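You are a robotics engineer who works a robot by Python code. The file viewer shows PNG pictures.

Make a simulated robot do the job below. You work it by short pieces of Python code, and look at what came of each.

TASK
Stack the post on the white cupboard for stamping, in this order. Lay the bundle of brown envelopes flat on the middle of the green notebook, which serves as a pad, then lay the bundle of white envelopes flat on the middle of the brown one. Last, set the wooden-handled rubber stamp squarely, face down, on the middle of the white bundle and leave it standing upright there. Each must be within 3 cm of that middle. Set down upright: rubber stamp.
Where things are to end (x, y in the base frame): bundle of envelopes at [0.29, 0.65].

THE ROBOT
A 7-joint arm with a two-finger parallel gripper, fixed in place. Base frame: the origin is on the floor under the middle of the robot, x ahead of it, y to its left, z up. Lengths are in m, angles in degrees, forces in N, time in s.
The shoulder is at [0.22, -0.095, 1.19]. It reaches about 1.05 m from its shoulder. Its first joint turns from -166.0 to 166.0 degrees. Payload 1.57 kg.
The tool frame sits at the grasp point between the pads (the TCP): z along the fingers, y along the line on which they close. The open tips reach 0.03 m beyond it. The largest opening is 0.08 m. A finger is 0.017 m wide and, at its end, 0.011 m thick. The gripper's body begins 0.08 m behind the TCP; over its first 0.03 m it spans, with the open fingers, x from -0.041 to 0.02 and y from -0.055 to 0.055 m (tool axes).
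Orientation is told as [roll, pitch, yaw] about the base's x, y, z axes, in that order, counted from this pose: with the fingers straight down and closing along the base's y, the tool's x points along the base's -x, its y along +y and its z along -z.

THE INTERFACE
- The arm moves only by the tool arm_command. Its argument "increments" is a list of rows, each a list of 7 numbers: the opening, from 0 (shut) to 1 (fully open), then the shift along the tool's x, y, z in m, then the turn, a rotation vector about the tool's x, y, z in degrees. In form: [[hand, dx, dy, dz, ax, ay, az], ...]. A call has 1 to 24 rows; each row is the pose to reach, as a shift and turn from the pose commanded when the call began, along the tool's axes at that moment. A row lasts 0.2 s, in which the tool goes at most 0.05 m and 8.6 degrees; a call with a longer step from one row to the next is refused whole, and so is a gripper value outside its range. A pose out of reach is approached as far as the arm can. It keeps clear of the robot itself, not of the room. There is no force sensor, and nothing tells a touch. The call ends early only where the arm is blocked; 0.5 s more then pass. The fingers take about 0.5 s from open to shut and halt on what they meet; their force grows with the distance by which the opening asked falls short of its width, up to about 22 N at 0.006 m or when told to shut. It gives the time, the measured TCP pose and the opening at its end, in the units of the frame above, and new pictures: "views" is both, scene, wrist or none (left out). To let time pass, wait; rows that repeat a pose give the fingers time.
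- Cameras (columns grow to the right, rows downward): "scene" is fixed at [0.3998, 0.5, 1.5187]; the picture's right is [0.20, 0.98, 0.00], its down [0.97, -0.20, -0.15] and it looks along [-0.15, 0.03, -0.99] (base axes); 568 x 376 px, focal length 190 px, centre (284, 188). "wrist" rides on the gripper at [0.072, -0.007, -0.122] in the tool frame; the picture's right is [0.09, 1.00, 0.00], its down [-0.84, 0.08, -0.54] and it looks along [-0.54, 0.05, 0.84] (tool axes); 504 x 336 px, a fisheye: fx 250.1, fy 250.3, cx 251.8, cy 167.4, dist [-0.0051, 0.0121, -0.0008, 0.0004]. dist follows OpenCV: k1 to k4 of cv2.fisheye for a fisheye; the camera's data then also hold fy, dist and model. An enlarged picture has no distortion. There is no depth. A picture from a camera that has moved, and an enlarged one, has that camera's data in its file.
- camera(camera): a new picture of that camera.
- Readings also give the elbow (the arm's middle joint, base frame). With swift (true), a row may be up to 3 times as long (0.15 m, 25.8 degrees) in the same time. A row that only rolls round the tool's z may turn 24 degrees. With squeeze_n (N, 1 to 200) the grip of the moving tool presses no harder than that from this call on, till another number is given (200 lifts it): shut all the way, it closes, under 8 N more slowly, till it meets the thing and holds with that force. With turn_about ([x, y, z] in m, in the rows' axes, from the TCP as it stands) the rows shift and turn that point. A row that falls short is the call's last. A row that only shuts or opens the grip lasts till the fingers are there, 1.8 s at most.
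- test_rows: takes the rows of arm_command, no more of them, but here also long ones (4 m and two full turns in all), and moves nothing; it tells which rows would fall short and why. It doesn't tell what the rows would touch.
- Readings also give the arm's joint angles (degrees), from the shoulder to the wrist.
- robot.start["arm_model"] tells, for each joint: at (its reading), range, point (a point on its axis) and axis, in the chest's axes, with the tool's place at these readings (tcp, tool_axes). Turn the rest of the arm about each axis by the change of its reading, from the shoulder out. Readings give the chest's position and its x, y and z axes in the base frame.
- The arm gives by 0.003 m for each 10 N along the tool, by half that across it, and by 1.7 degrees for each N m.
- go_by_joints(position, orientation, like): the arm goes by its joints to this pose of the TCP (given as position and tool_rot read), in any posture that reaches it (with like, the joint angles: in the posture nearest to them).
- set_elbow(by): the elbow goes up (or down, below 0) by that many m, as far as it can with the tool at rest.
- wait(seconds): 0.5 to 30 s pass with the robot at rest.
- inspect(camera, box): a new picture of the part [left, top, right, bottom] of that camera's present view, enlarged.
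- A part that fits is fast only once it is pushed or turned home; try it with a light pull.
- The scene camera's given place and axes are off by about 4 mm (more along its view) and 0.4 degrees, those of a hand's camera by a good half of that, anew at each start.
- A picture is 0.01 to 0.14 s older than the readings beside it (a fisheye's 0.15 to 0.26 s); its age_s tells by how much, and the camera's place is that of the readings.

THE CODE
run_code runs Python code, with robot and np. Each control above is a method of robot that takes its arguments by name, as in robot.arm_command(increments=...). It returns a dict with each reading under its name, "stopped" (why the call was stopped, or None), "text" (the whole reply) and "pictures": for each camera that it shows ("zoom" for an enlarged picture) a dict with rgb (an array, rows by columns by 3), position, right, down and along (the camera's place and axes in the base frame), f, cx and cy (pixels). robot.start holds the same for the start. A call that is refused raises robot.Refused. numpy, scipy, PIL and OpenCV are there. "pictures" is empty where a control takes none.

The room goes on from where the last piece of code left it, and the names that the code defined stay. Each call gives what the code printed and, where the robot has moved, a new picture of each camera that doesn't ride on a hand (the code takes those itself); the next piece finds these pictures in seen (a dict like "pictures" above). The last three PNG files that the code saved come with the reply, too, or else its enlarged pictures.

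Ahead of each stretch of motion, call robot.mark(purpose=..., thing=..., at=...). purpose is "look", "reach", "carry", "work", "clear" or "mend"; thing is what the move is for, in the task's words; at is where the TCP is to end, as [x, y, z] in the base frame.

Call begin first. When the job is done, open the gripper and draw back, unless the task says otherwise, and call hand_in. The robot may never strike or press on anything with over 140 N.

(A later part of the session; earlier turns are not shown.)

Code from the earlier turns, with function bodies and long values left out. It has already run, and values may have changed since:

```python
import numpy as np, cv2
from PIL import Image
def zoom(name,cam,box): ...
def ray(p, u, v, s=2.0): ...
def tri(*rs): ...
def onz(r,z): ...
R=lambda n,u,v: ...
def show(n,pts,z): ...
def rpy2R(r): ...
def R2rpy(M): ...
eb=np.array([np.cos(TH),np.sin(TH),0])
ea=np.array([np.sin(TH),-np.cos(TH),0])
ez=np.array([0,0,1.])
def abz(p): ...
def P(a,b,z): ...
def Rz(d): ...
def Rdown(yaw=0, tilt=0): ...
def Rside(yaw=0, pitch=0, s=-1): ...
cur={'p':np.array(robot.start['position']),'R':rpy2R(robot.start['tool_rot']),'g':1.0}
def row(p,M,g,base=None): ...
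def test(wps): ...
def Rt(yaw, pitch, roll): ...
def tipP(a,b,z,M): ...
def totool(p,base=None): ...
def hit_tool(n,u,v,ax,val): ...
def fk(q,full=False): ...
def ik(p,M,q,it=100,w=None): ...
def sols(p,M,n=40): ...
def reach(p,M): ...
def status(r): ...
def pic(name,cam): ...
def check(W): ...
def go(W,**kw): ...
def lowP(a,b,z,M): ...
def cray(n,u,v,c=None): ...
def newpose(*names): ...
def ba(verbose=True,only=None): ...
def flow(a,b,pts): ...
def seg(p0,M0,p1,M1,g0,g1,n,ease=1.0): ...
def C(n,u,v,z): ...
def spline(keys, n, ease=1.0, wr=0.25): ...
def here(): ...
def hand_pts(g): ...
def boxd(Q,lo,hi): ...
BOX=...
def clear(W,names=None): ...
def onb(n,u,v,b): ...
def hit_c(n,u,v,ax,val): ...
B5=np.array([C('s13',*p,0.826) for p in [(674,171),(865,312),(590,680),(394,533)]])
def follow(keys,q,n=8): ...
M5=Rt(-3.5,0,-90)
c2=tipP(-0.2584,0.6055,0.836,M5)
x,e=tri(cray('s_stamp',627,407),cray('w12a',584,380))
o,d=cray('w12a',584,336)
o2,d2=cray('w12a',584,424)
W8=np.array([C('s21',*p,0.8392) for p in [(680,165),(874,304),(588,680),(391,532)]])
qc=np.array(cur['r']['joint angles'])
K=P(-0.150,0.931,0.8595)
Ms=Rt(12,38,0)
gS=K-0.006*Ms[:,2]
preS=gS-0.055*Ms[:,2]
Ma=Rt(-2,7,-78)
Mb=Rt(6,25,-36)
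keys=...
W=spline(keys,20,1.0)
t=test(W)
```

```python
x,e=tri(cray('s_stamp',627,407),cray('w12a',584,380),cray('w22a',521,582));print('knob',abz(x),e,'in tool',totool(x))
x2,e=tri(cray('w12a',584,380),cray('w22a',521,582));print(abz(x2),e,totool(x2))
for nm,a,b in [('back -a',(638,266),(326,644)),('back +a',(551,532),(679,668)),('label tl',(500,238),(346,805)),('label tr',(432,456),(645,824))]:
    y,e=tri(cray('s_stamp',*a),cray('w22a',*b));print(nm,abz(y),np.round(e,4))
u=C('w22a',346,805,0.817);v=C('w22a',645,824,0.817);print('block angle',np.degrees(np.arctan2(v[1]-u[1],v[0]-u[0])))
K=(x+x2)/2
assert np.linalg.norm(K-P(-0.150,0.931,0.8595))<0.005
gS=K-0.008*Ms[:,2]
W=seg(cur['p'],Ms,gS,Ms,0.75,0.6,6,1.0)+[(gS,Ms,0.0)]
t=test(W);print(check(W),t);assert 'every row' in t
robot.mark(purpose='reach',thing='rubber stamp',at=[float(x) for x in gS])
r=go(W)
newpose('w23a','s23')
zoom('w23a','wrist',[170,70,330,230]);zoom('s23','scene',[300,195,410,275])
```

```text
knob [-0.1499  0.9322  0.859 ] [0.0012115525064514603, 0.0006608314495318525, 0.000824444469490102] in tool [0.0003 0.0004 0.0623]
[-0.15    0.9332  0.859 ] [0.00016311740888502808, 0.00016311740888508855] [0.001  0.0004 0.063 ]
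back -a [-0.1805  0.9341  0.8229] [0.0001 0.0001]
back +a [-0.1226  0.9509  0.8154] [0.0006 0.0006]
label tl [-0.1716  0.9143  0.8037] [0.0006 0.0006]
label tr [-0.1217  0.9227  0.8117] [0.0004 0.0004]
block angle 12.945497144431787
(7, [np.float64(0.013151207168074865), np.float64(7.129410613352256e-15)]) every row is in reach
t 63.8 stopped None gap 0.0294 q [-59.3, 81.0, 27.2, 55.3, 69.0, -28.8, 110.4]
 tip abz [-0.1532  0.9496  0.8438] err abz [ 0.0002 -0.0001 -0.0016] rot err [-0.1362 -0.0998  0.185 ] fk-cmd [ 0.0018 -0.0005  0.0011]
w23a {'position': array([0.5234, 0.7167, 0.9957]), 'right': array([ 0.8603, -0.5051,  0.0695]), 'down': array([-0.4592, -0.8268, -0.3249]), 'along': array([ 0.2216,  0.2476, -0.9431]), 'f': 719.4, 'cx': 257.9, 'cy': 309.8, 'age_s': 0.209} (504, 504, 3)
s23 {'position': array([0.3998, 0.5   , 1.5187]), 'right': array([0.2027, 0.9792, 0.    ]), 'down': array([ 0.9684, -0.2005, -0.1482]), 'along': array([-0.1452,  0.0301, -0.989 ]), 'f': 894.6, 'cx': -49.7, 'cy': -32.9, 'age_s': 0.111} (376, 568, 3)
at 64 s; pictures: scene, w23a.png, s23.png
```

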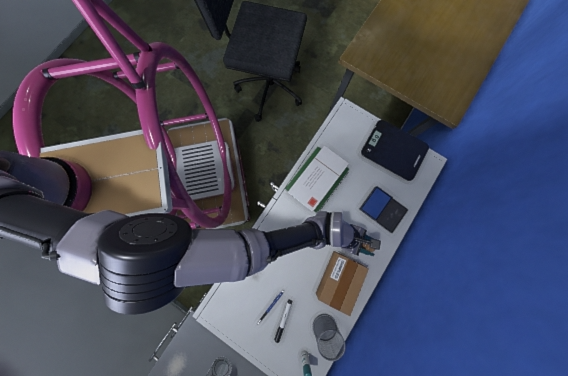

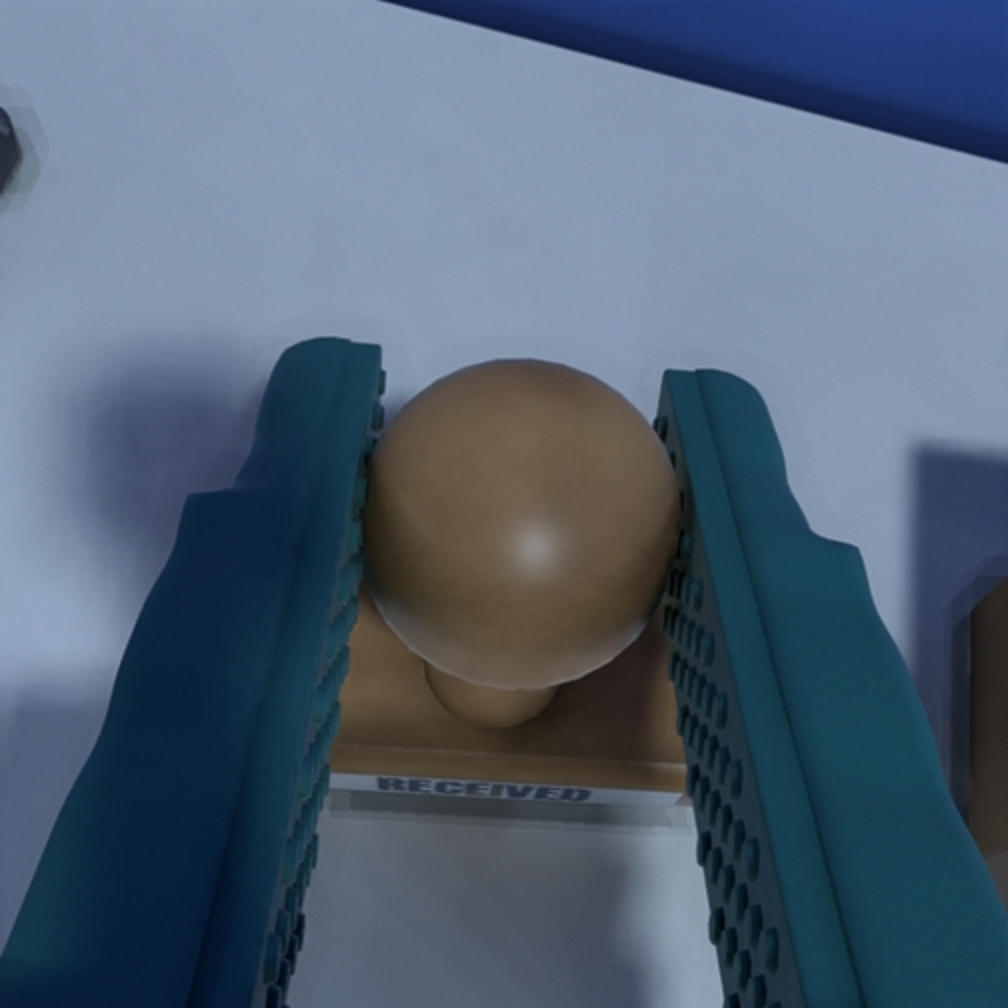

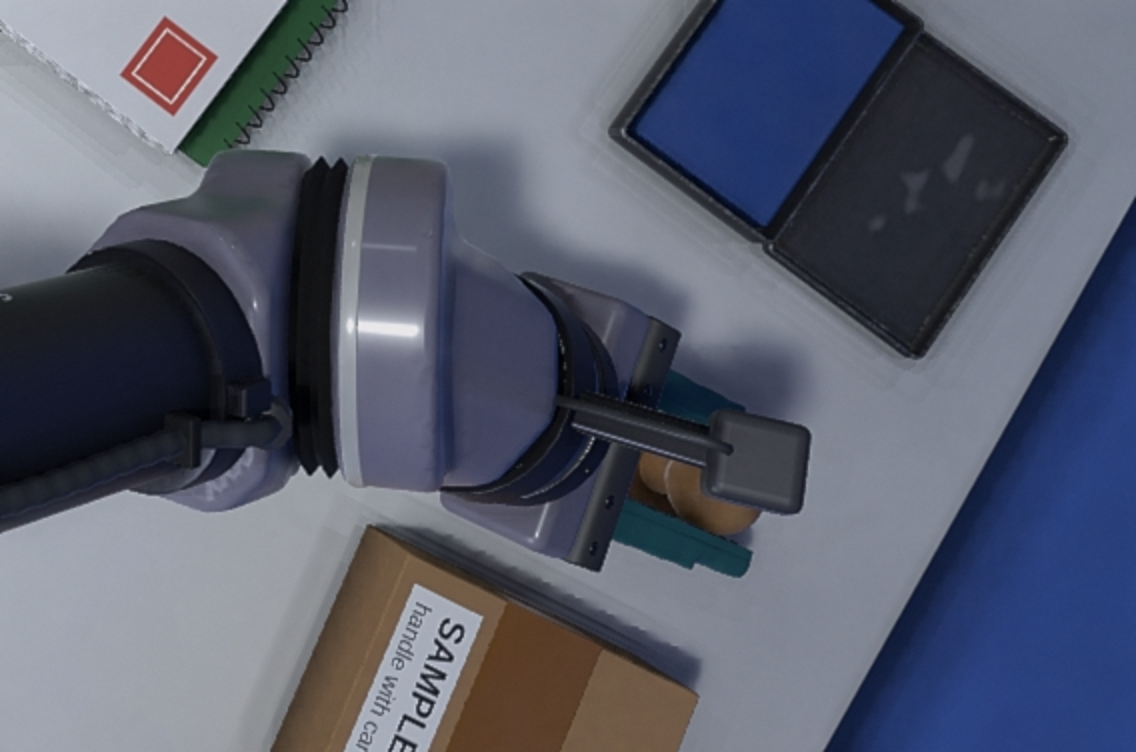

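```python
Mt=Rt(12-16.3,38,0)
Kt=P(-0.2555,0.6613,K[2]+0.0395)
plS=Kt-0.008*Mt[:,2]
mid=Rt(4,38,0)
keys=[here(),(gS+0.03*ez,Ms,0),(gS+0.068*ez-0.05*eb-0.02*ea,Rt(9,38,0),0),(plS+0.034*ez+0.05*eb+0.02*ea,Rt(-2,38,0),0),(plS+0.018*ez,Mt,0),(plS+0.006*ez,Mt,0)]
W=spline(keys,17,1.0)
for w in W: print(abz(w[0]+0.008*w[1][:,2])-[0,0,K[2]-0.7998])
t=test(W+[(plS,Mt,0)]);print(check(W),t);assert 'every row' in t
robot.mark(purpose='carry',thing='rubber stamp',at=[float(x) for x in plS])
r=go(W)
newpose('w24','w24a','s24')
pic('w24','wrist');zoom('w24a','wrist',[170,70,330,230]);zoom('s24','scene',[250,125,370,220])
```

```text
[-0.1499  0.9327  0.8046]
[-0.1499  0.9327  0.8176]
[-0.1501  0.9324  0.8329]
[-0.1541  0.9222  0.8488]
[-0.163   0.8996  0.8632]
[-0.1725  0.8754  0.8684]
[-0.1819  0.851   0.8699]
[-0.1921  0.8245  0.8712]
[-0.2027  0.7969  0.8722]
[-0.2133  0.7693  0.8728]
[-0.2236  0.7427  0.8732]
[-0.2331  0.7182  0.8733]
[-0.2427  0.6935  0.8718]
[-0.2517  0.6709  0.866 ]
[-0.2554  0.6617  0.8591]
[-0.2555  0.6613  0.8502]
[-0.2555  0.6613  0.8453]
(17, [np.float64(0.029682897686758667), np.float64(1.8804443716767056)]) every row is in reach
t 67.7 stopped None gap 0.0294 q [-78.5, 64.9, 26.6, 89.4, 89.0, -69.4, 155.3]
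 tip abz [-0.2546  0.6775  0.8907] err abz [-0.0004 -0.0011 -0.0003] rot err [ 0.0366  0.1003 -0.1843] fk-cmd [ 0.0016 -0.0004  0.0012]
w24a {'position': array([0.2448, 0.6128, 1.0425]), 'right': array([ 0.6859, -0.7237,  0.0762]), 'down': array([-0.6678, -0.6676, -0.3289]), 'along': array([ 0.2889,  0.1747, -0.9413]), 'f': 719.4, 'cx': 257.9, 'cy': 309.8, 'age_s': 0.221} (504, 504, 3)
s24 {'position': array([0.3998, 0.5   , 1.5187]), 'right': array([0.2027, 0.9792, 0.    ]), 'down': array([ 0.9684, -0.2005, -0.1482]), 'along': array([-0.1452,  0.0301, -0.989 ]), 'f': 753.4, 'cx': 181.1, 'cy': 249.3, 'age_s': 0.09} (376, 568, 3)
at 68 s; pictures: scene, w24.png, w24a.png, s24.png
```

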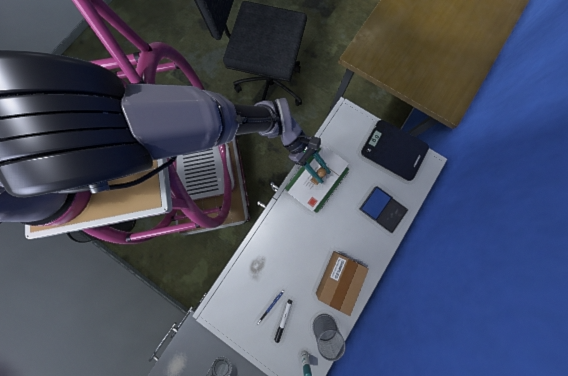

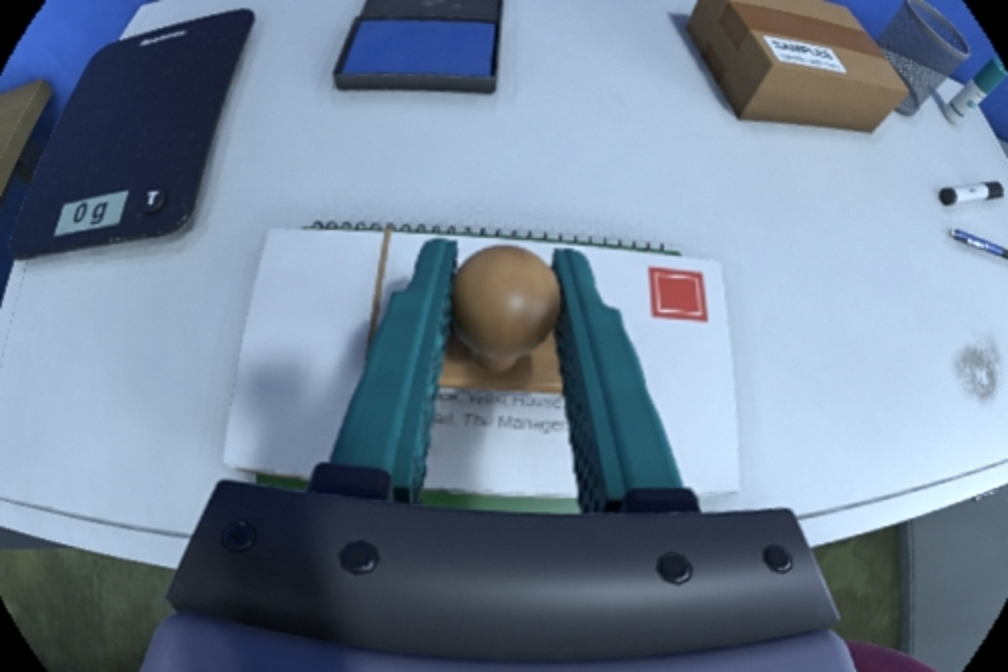

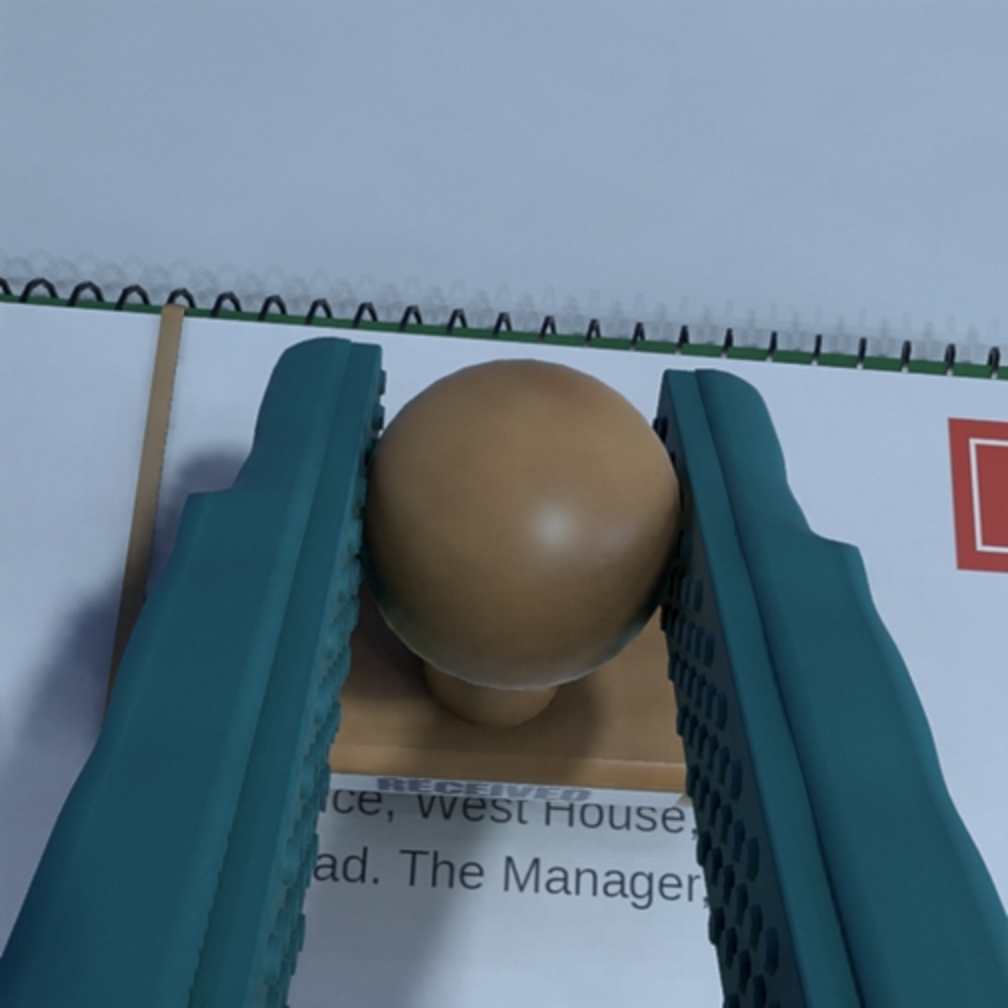

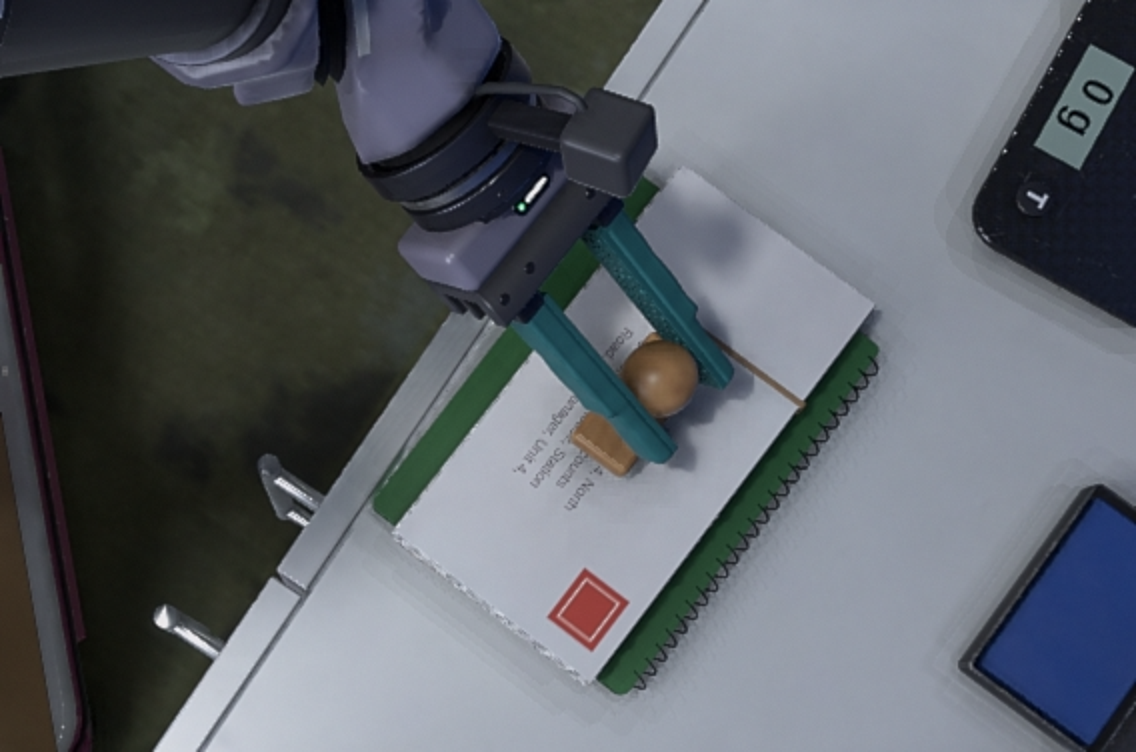

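```python
dn=plS-0.0005*ez
W=seg(cur['p'],Mt,dn,Mt,0,0,3,1.0)
robot.mark(purpose='carry',thing='rubber stamp',at=[float(x) for x in dn])
r=go(W)
back=dn-0.10*Mt[:,2]+0.035*ez
W=[(dn,Mt,0.8)]+spline([(dn,Mt,0.8),(dn-0.045*Mt[:,2]+0.005*ez,Mt,0.9),(back,Mt,1.0)],8,1.0)
t=test(W);print(check(W),t);assert 'every row' in t
robot.mark(purpose='clear',thing='rubber stamp',at=[float(x) for x in back])
r=go(W)
newpose('w25','w25a','s25')
pic('w25','wrist');zoom('w25a','wrist',[150,20,350,220]);zoom('s25','scene',[250,125,370,220])
```

```text
t 68.4 stopped None gap 0.0294 q [-78.7, 65.5, 26.4, 89.1, 88.6, -69.3, 155.6]
 tip abz [-0.2557  0.679   0.8868] err abz [-0.0015  0.0004  0.0023] rot err [ 0.0366  0.1003 -0.1843] fk-cmd [ 0.0008 -0.0009  0.0018]
(9, [np.float64(0.022927907944575665), np.float64(7.84455101968968e-15)]) every row is in reach
t 71.1 stopped None gap 0.0772 q [-80.9, 52.8, 30.6, 100.9, 98.5, -74.8, 157.6]
 tip abz [-0.2609  0.5986  0.9818] err abz [-0.0007 -0.0014  0.0008] rot err [ 0.1362 -0.0998 -0.185 ] fk-cmd [ 0.0005 -0.0021  0.0018]
w25a {'position': array([0.1847, 0.5626, 1.1332]), 'right': array([ 0.6892, -0.7208,  0.073 ]), 'down': array([-0.6666, -0.6704, -0.3258]), 'along': array([ 0.2838,  0.1759, -0.9426]), 'f': 520.3, 'cx': 257.0, 'cy': 379.0, 'age_s': 0.218} (504, 504, 3)
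s25 {'position': array([0.3998, 0.5   , 1.5187]), 'right': array([0.2027, 0.9792, 0.    ]), 'down': array([ 0.9684, -0.2005, -0.1482]), 'along': array([-0.1452,  0.0301, -0.989 ]), 'f': 753.4, 'cx': 181.1, 'cy': 249.3, 'age_s': 0.087} (376, 568, 3)
at 71 s; pictures: scene, w25.png, w25a.png, s25.png
```

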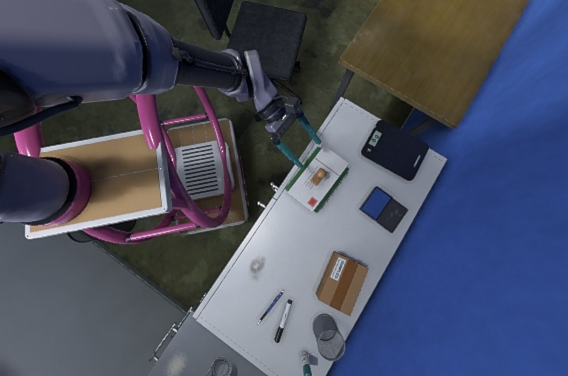

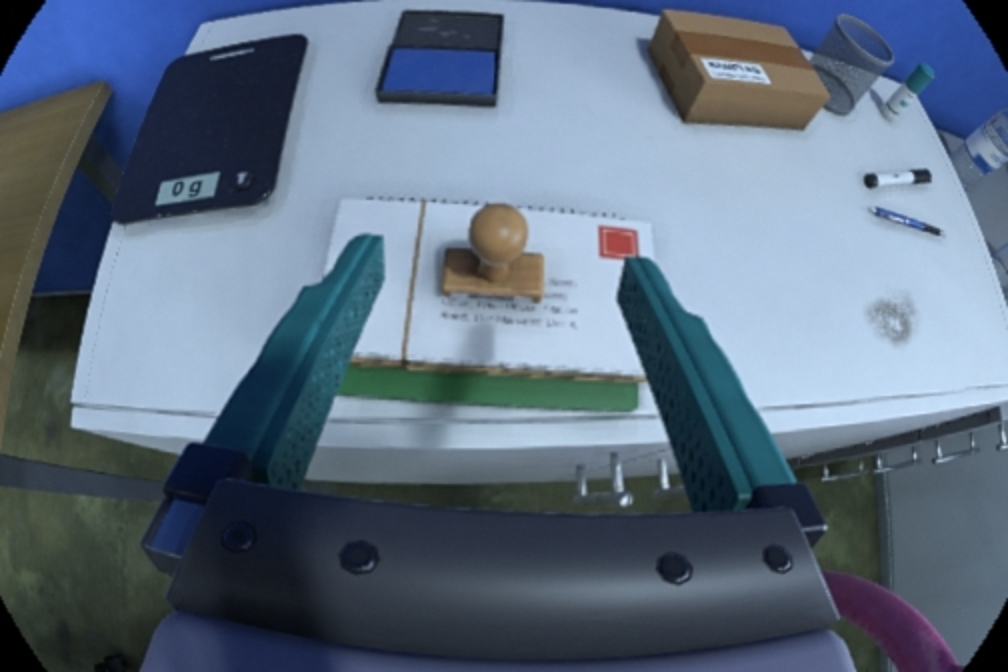

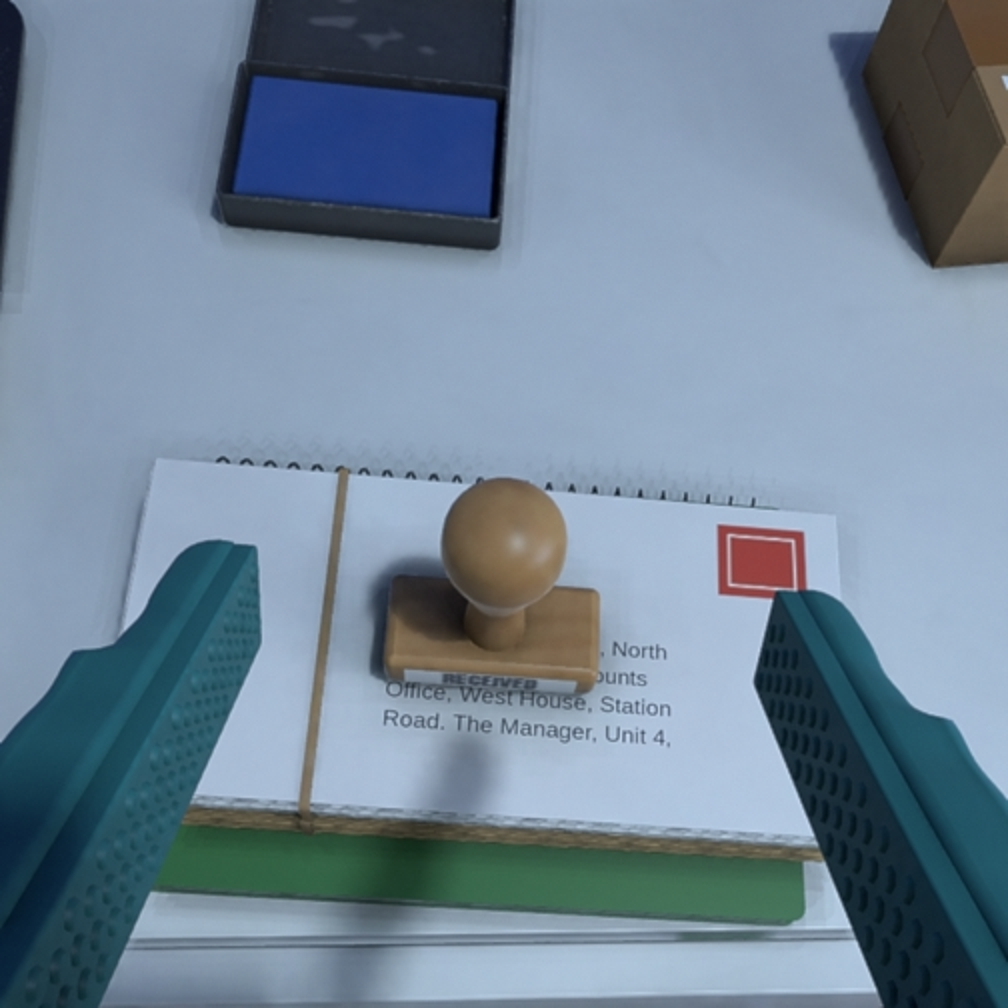

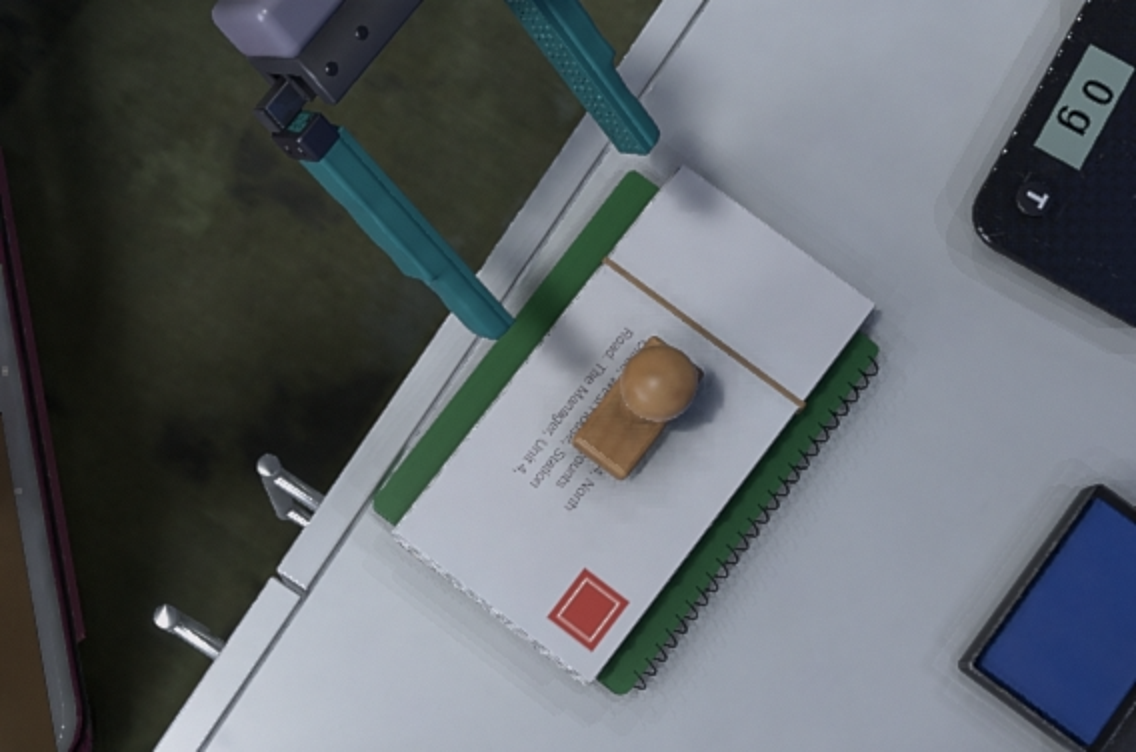

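```python
kn=C('s25',659,383,0.8985);blk=np.array([C('s25',*p,0.86) for p in [(654,336),(705,372),(622,478),(572,438)]]).mean(0)
Wf=np.array([C('s25',*p,0.8392) for p in [(681,165),(874,304),(588,680),(391,532)]]).mean(0)
Nf=np.array([C('s25',*p,0.812) for p in [(632,167),(882,347),(623,698),(371,506)]]).mean(0)
for n,v in(('notebook',Nf),('brown (last seen)',B5.mean(0)),('white',Wf),('stamp block',blk),('knob',kn)): print(n,P(*v)[:2])
a=robot.start['pictures']['scene']['rgb'];b=robot.camera(camera='scene')['pictures']['scene']['rgb']
pts_={'scale':(374,138),'ink':(376,203),'parcel':(338,268),'pen':(270,308),'marker':(284,320),'cup':(330,340),'glue':(306,362),'handle':(262,204)}
print(dict(zip(pts_,np.round(flow(a,b,[(2*u,2*v) for u,v in pts_.values()])/2,2).tolist())))
Image.fromarray(np.hstack([a[80:376,180:470],b[80:376,180:470]])).resize((1160,592),Image.BICUBIC).save('cmp.png')
```

```text
notebook [0.2921 0.6468]
brown (last seen) [0.2922 0.6465]
white [0.2928 0.6453]
stamp block [0.2917 0.6432]
knob [0.2904 0.6453]
{'scale': [0.029999999329447746, 0.029999999329447746], 'ink': [-0.0, 0.009999999776482582], 'parcel': [-0.0, -0.0], 'pen': [-0.009999999776482582, 0.019999999552965164], 'marker': [0.0, 0.009999999776482582], 'cup': [0.009999999776482582, -0.009999999776482582], 'glue': [0.019999999552965164, 0.029999999329447746], 'handle': [12.640000343322754, -18.559999465942383]}
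at 71 s; pictures: cmp.png
```

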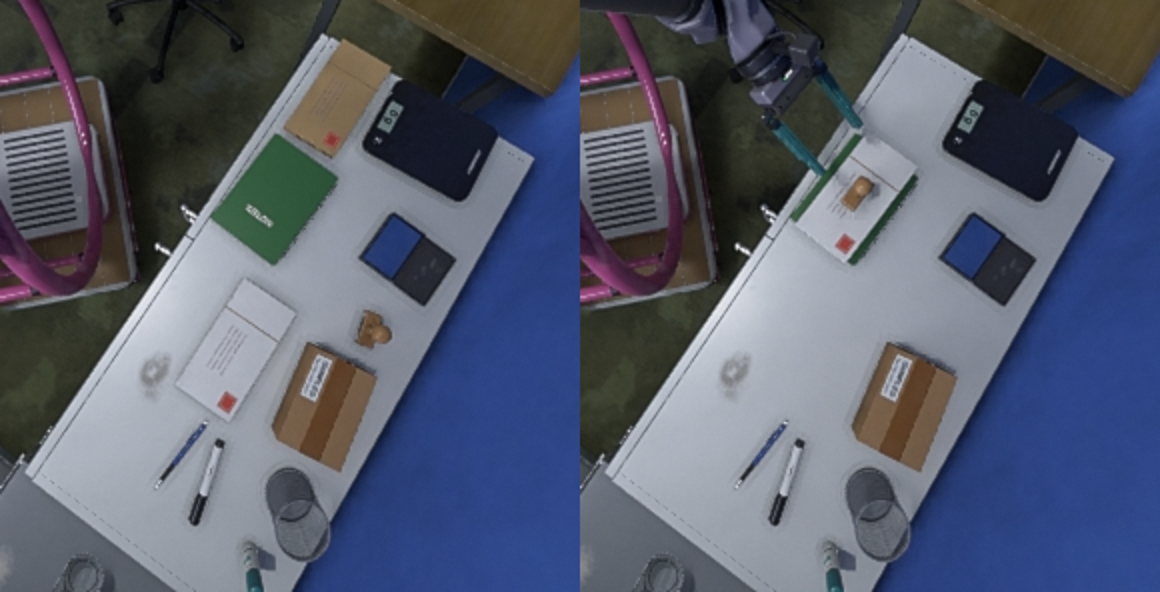

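Request:
hand_in()

```text
Handed in.
```

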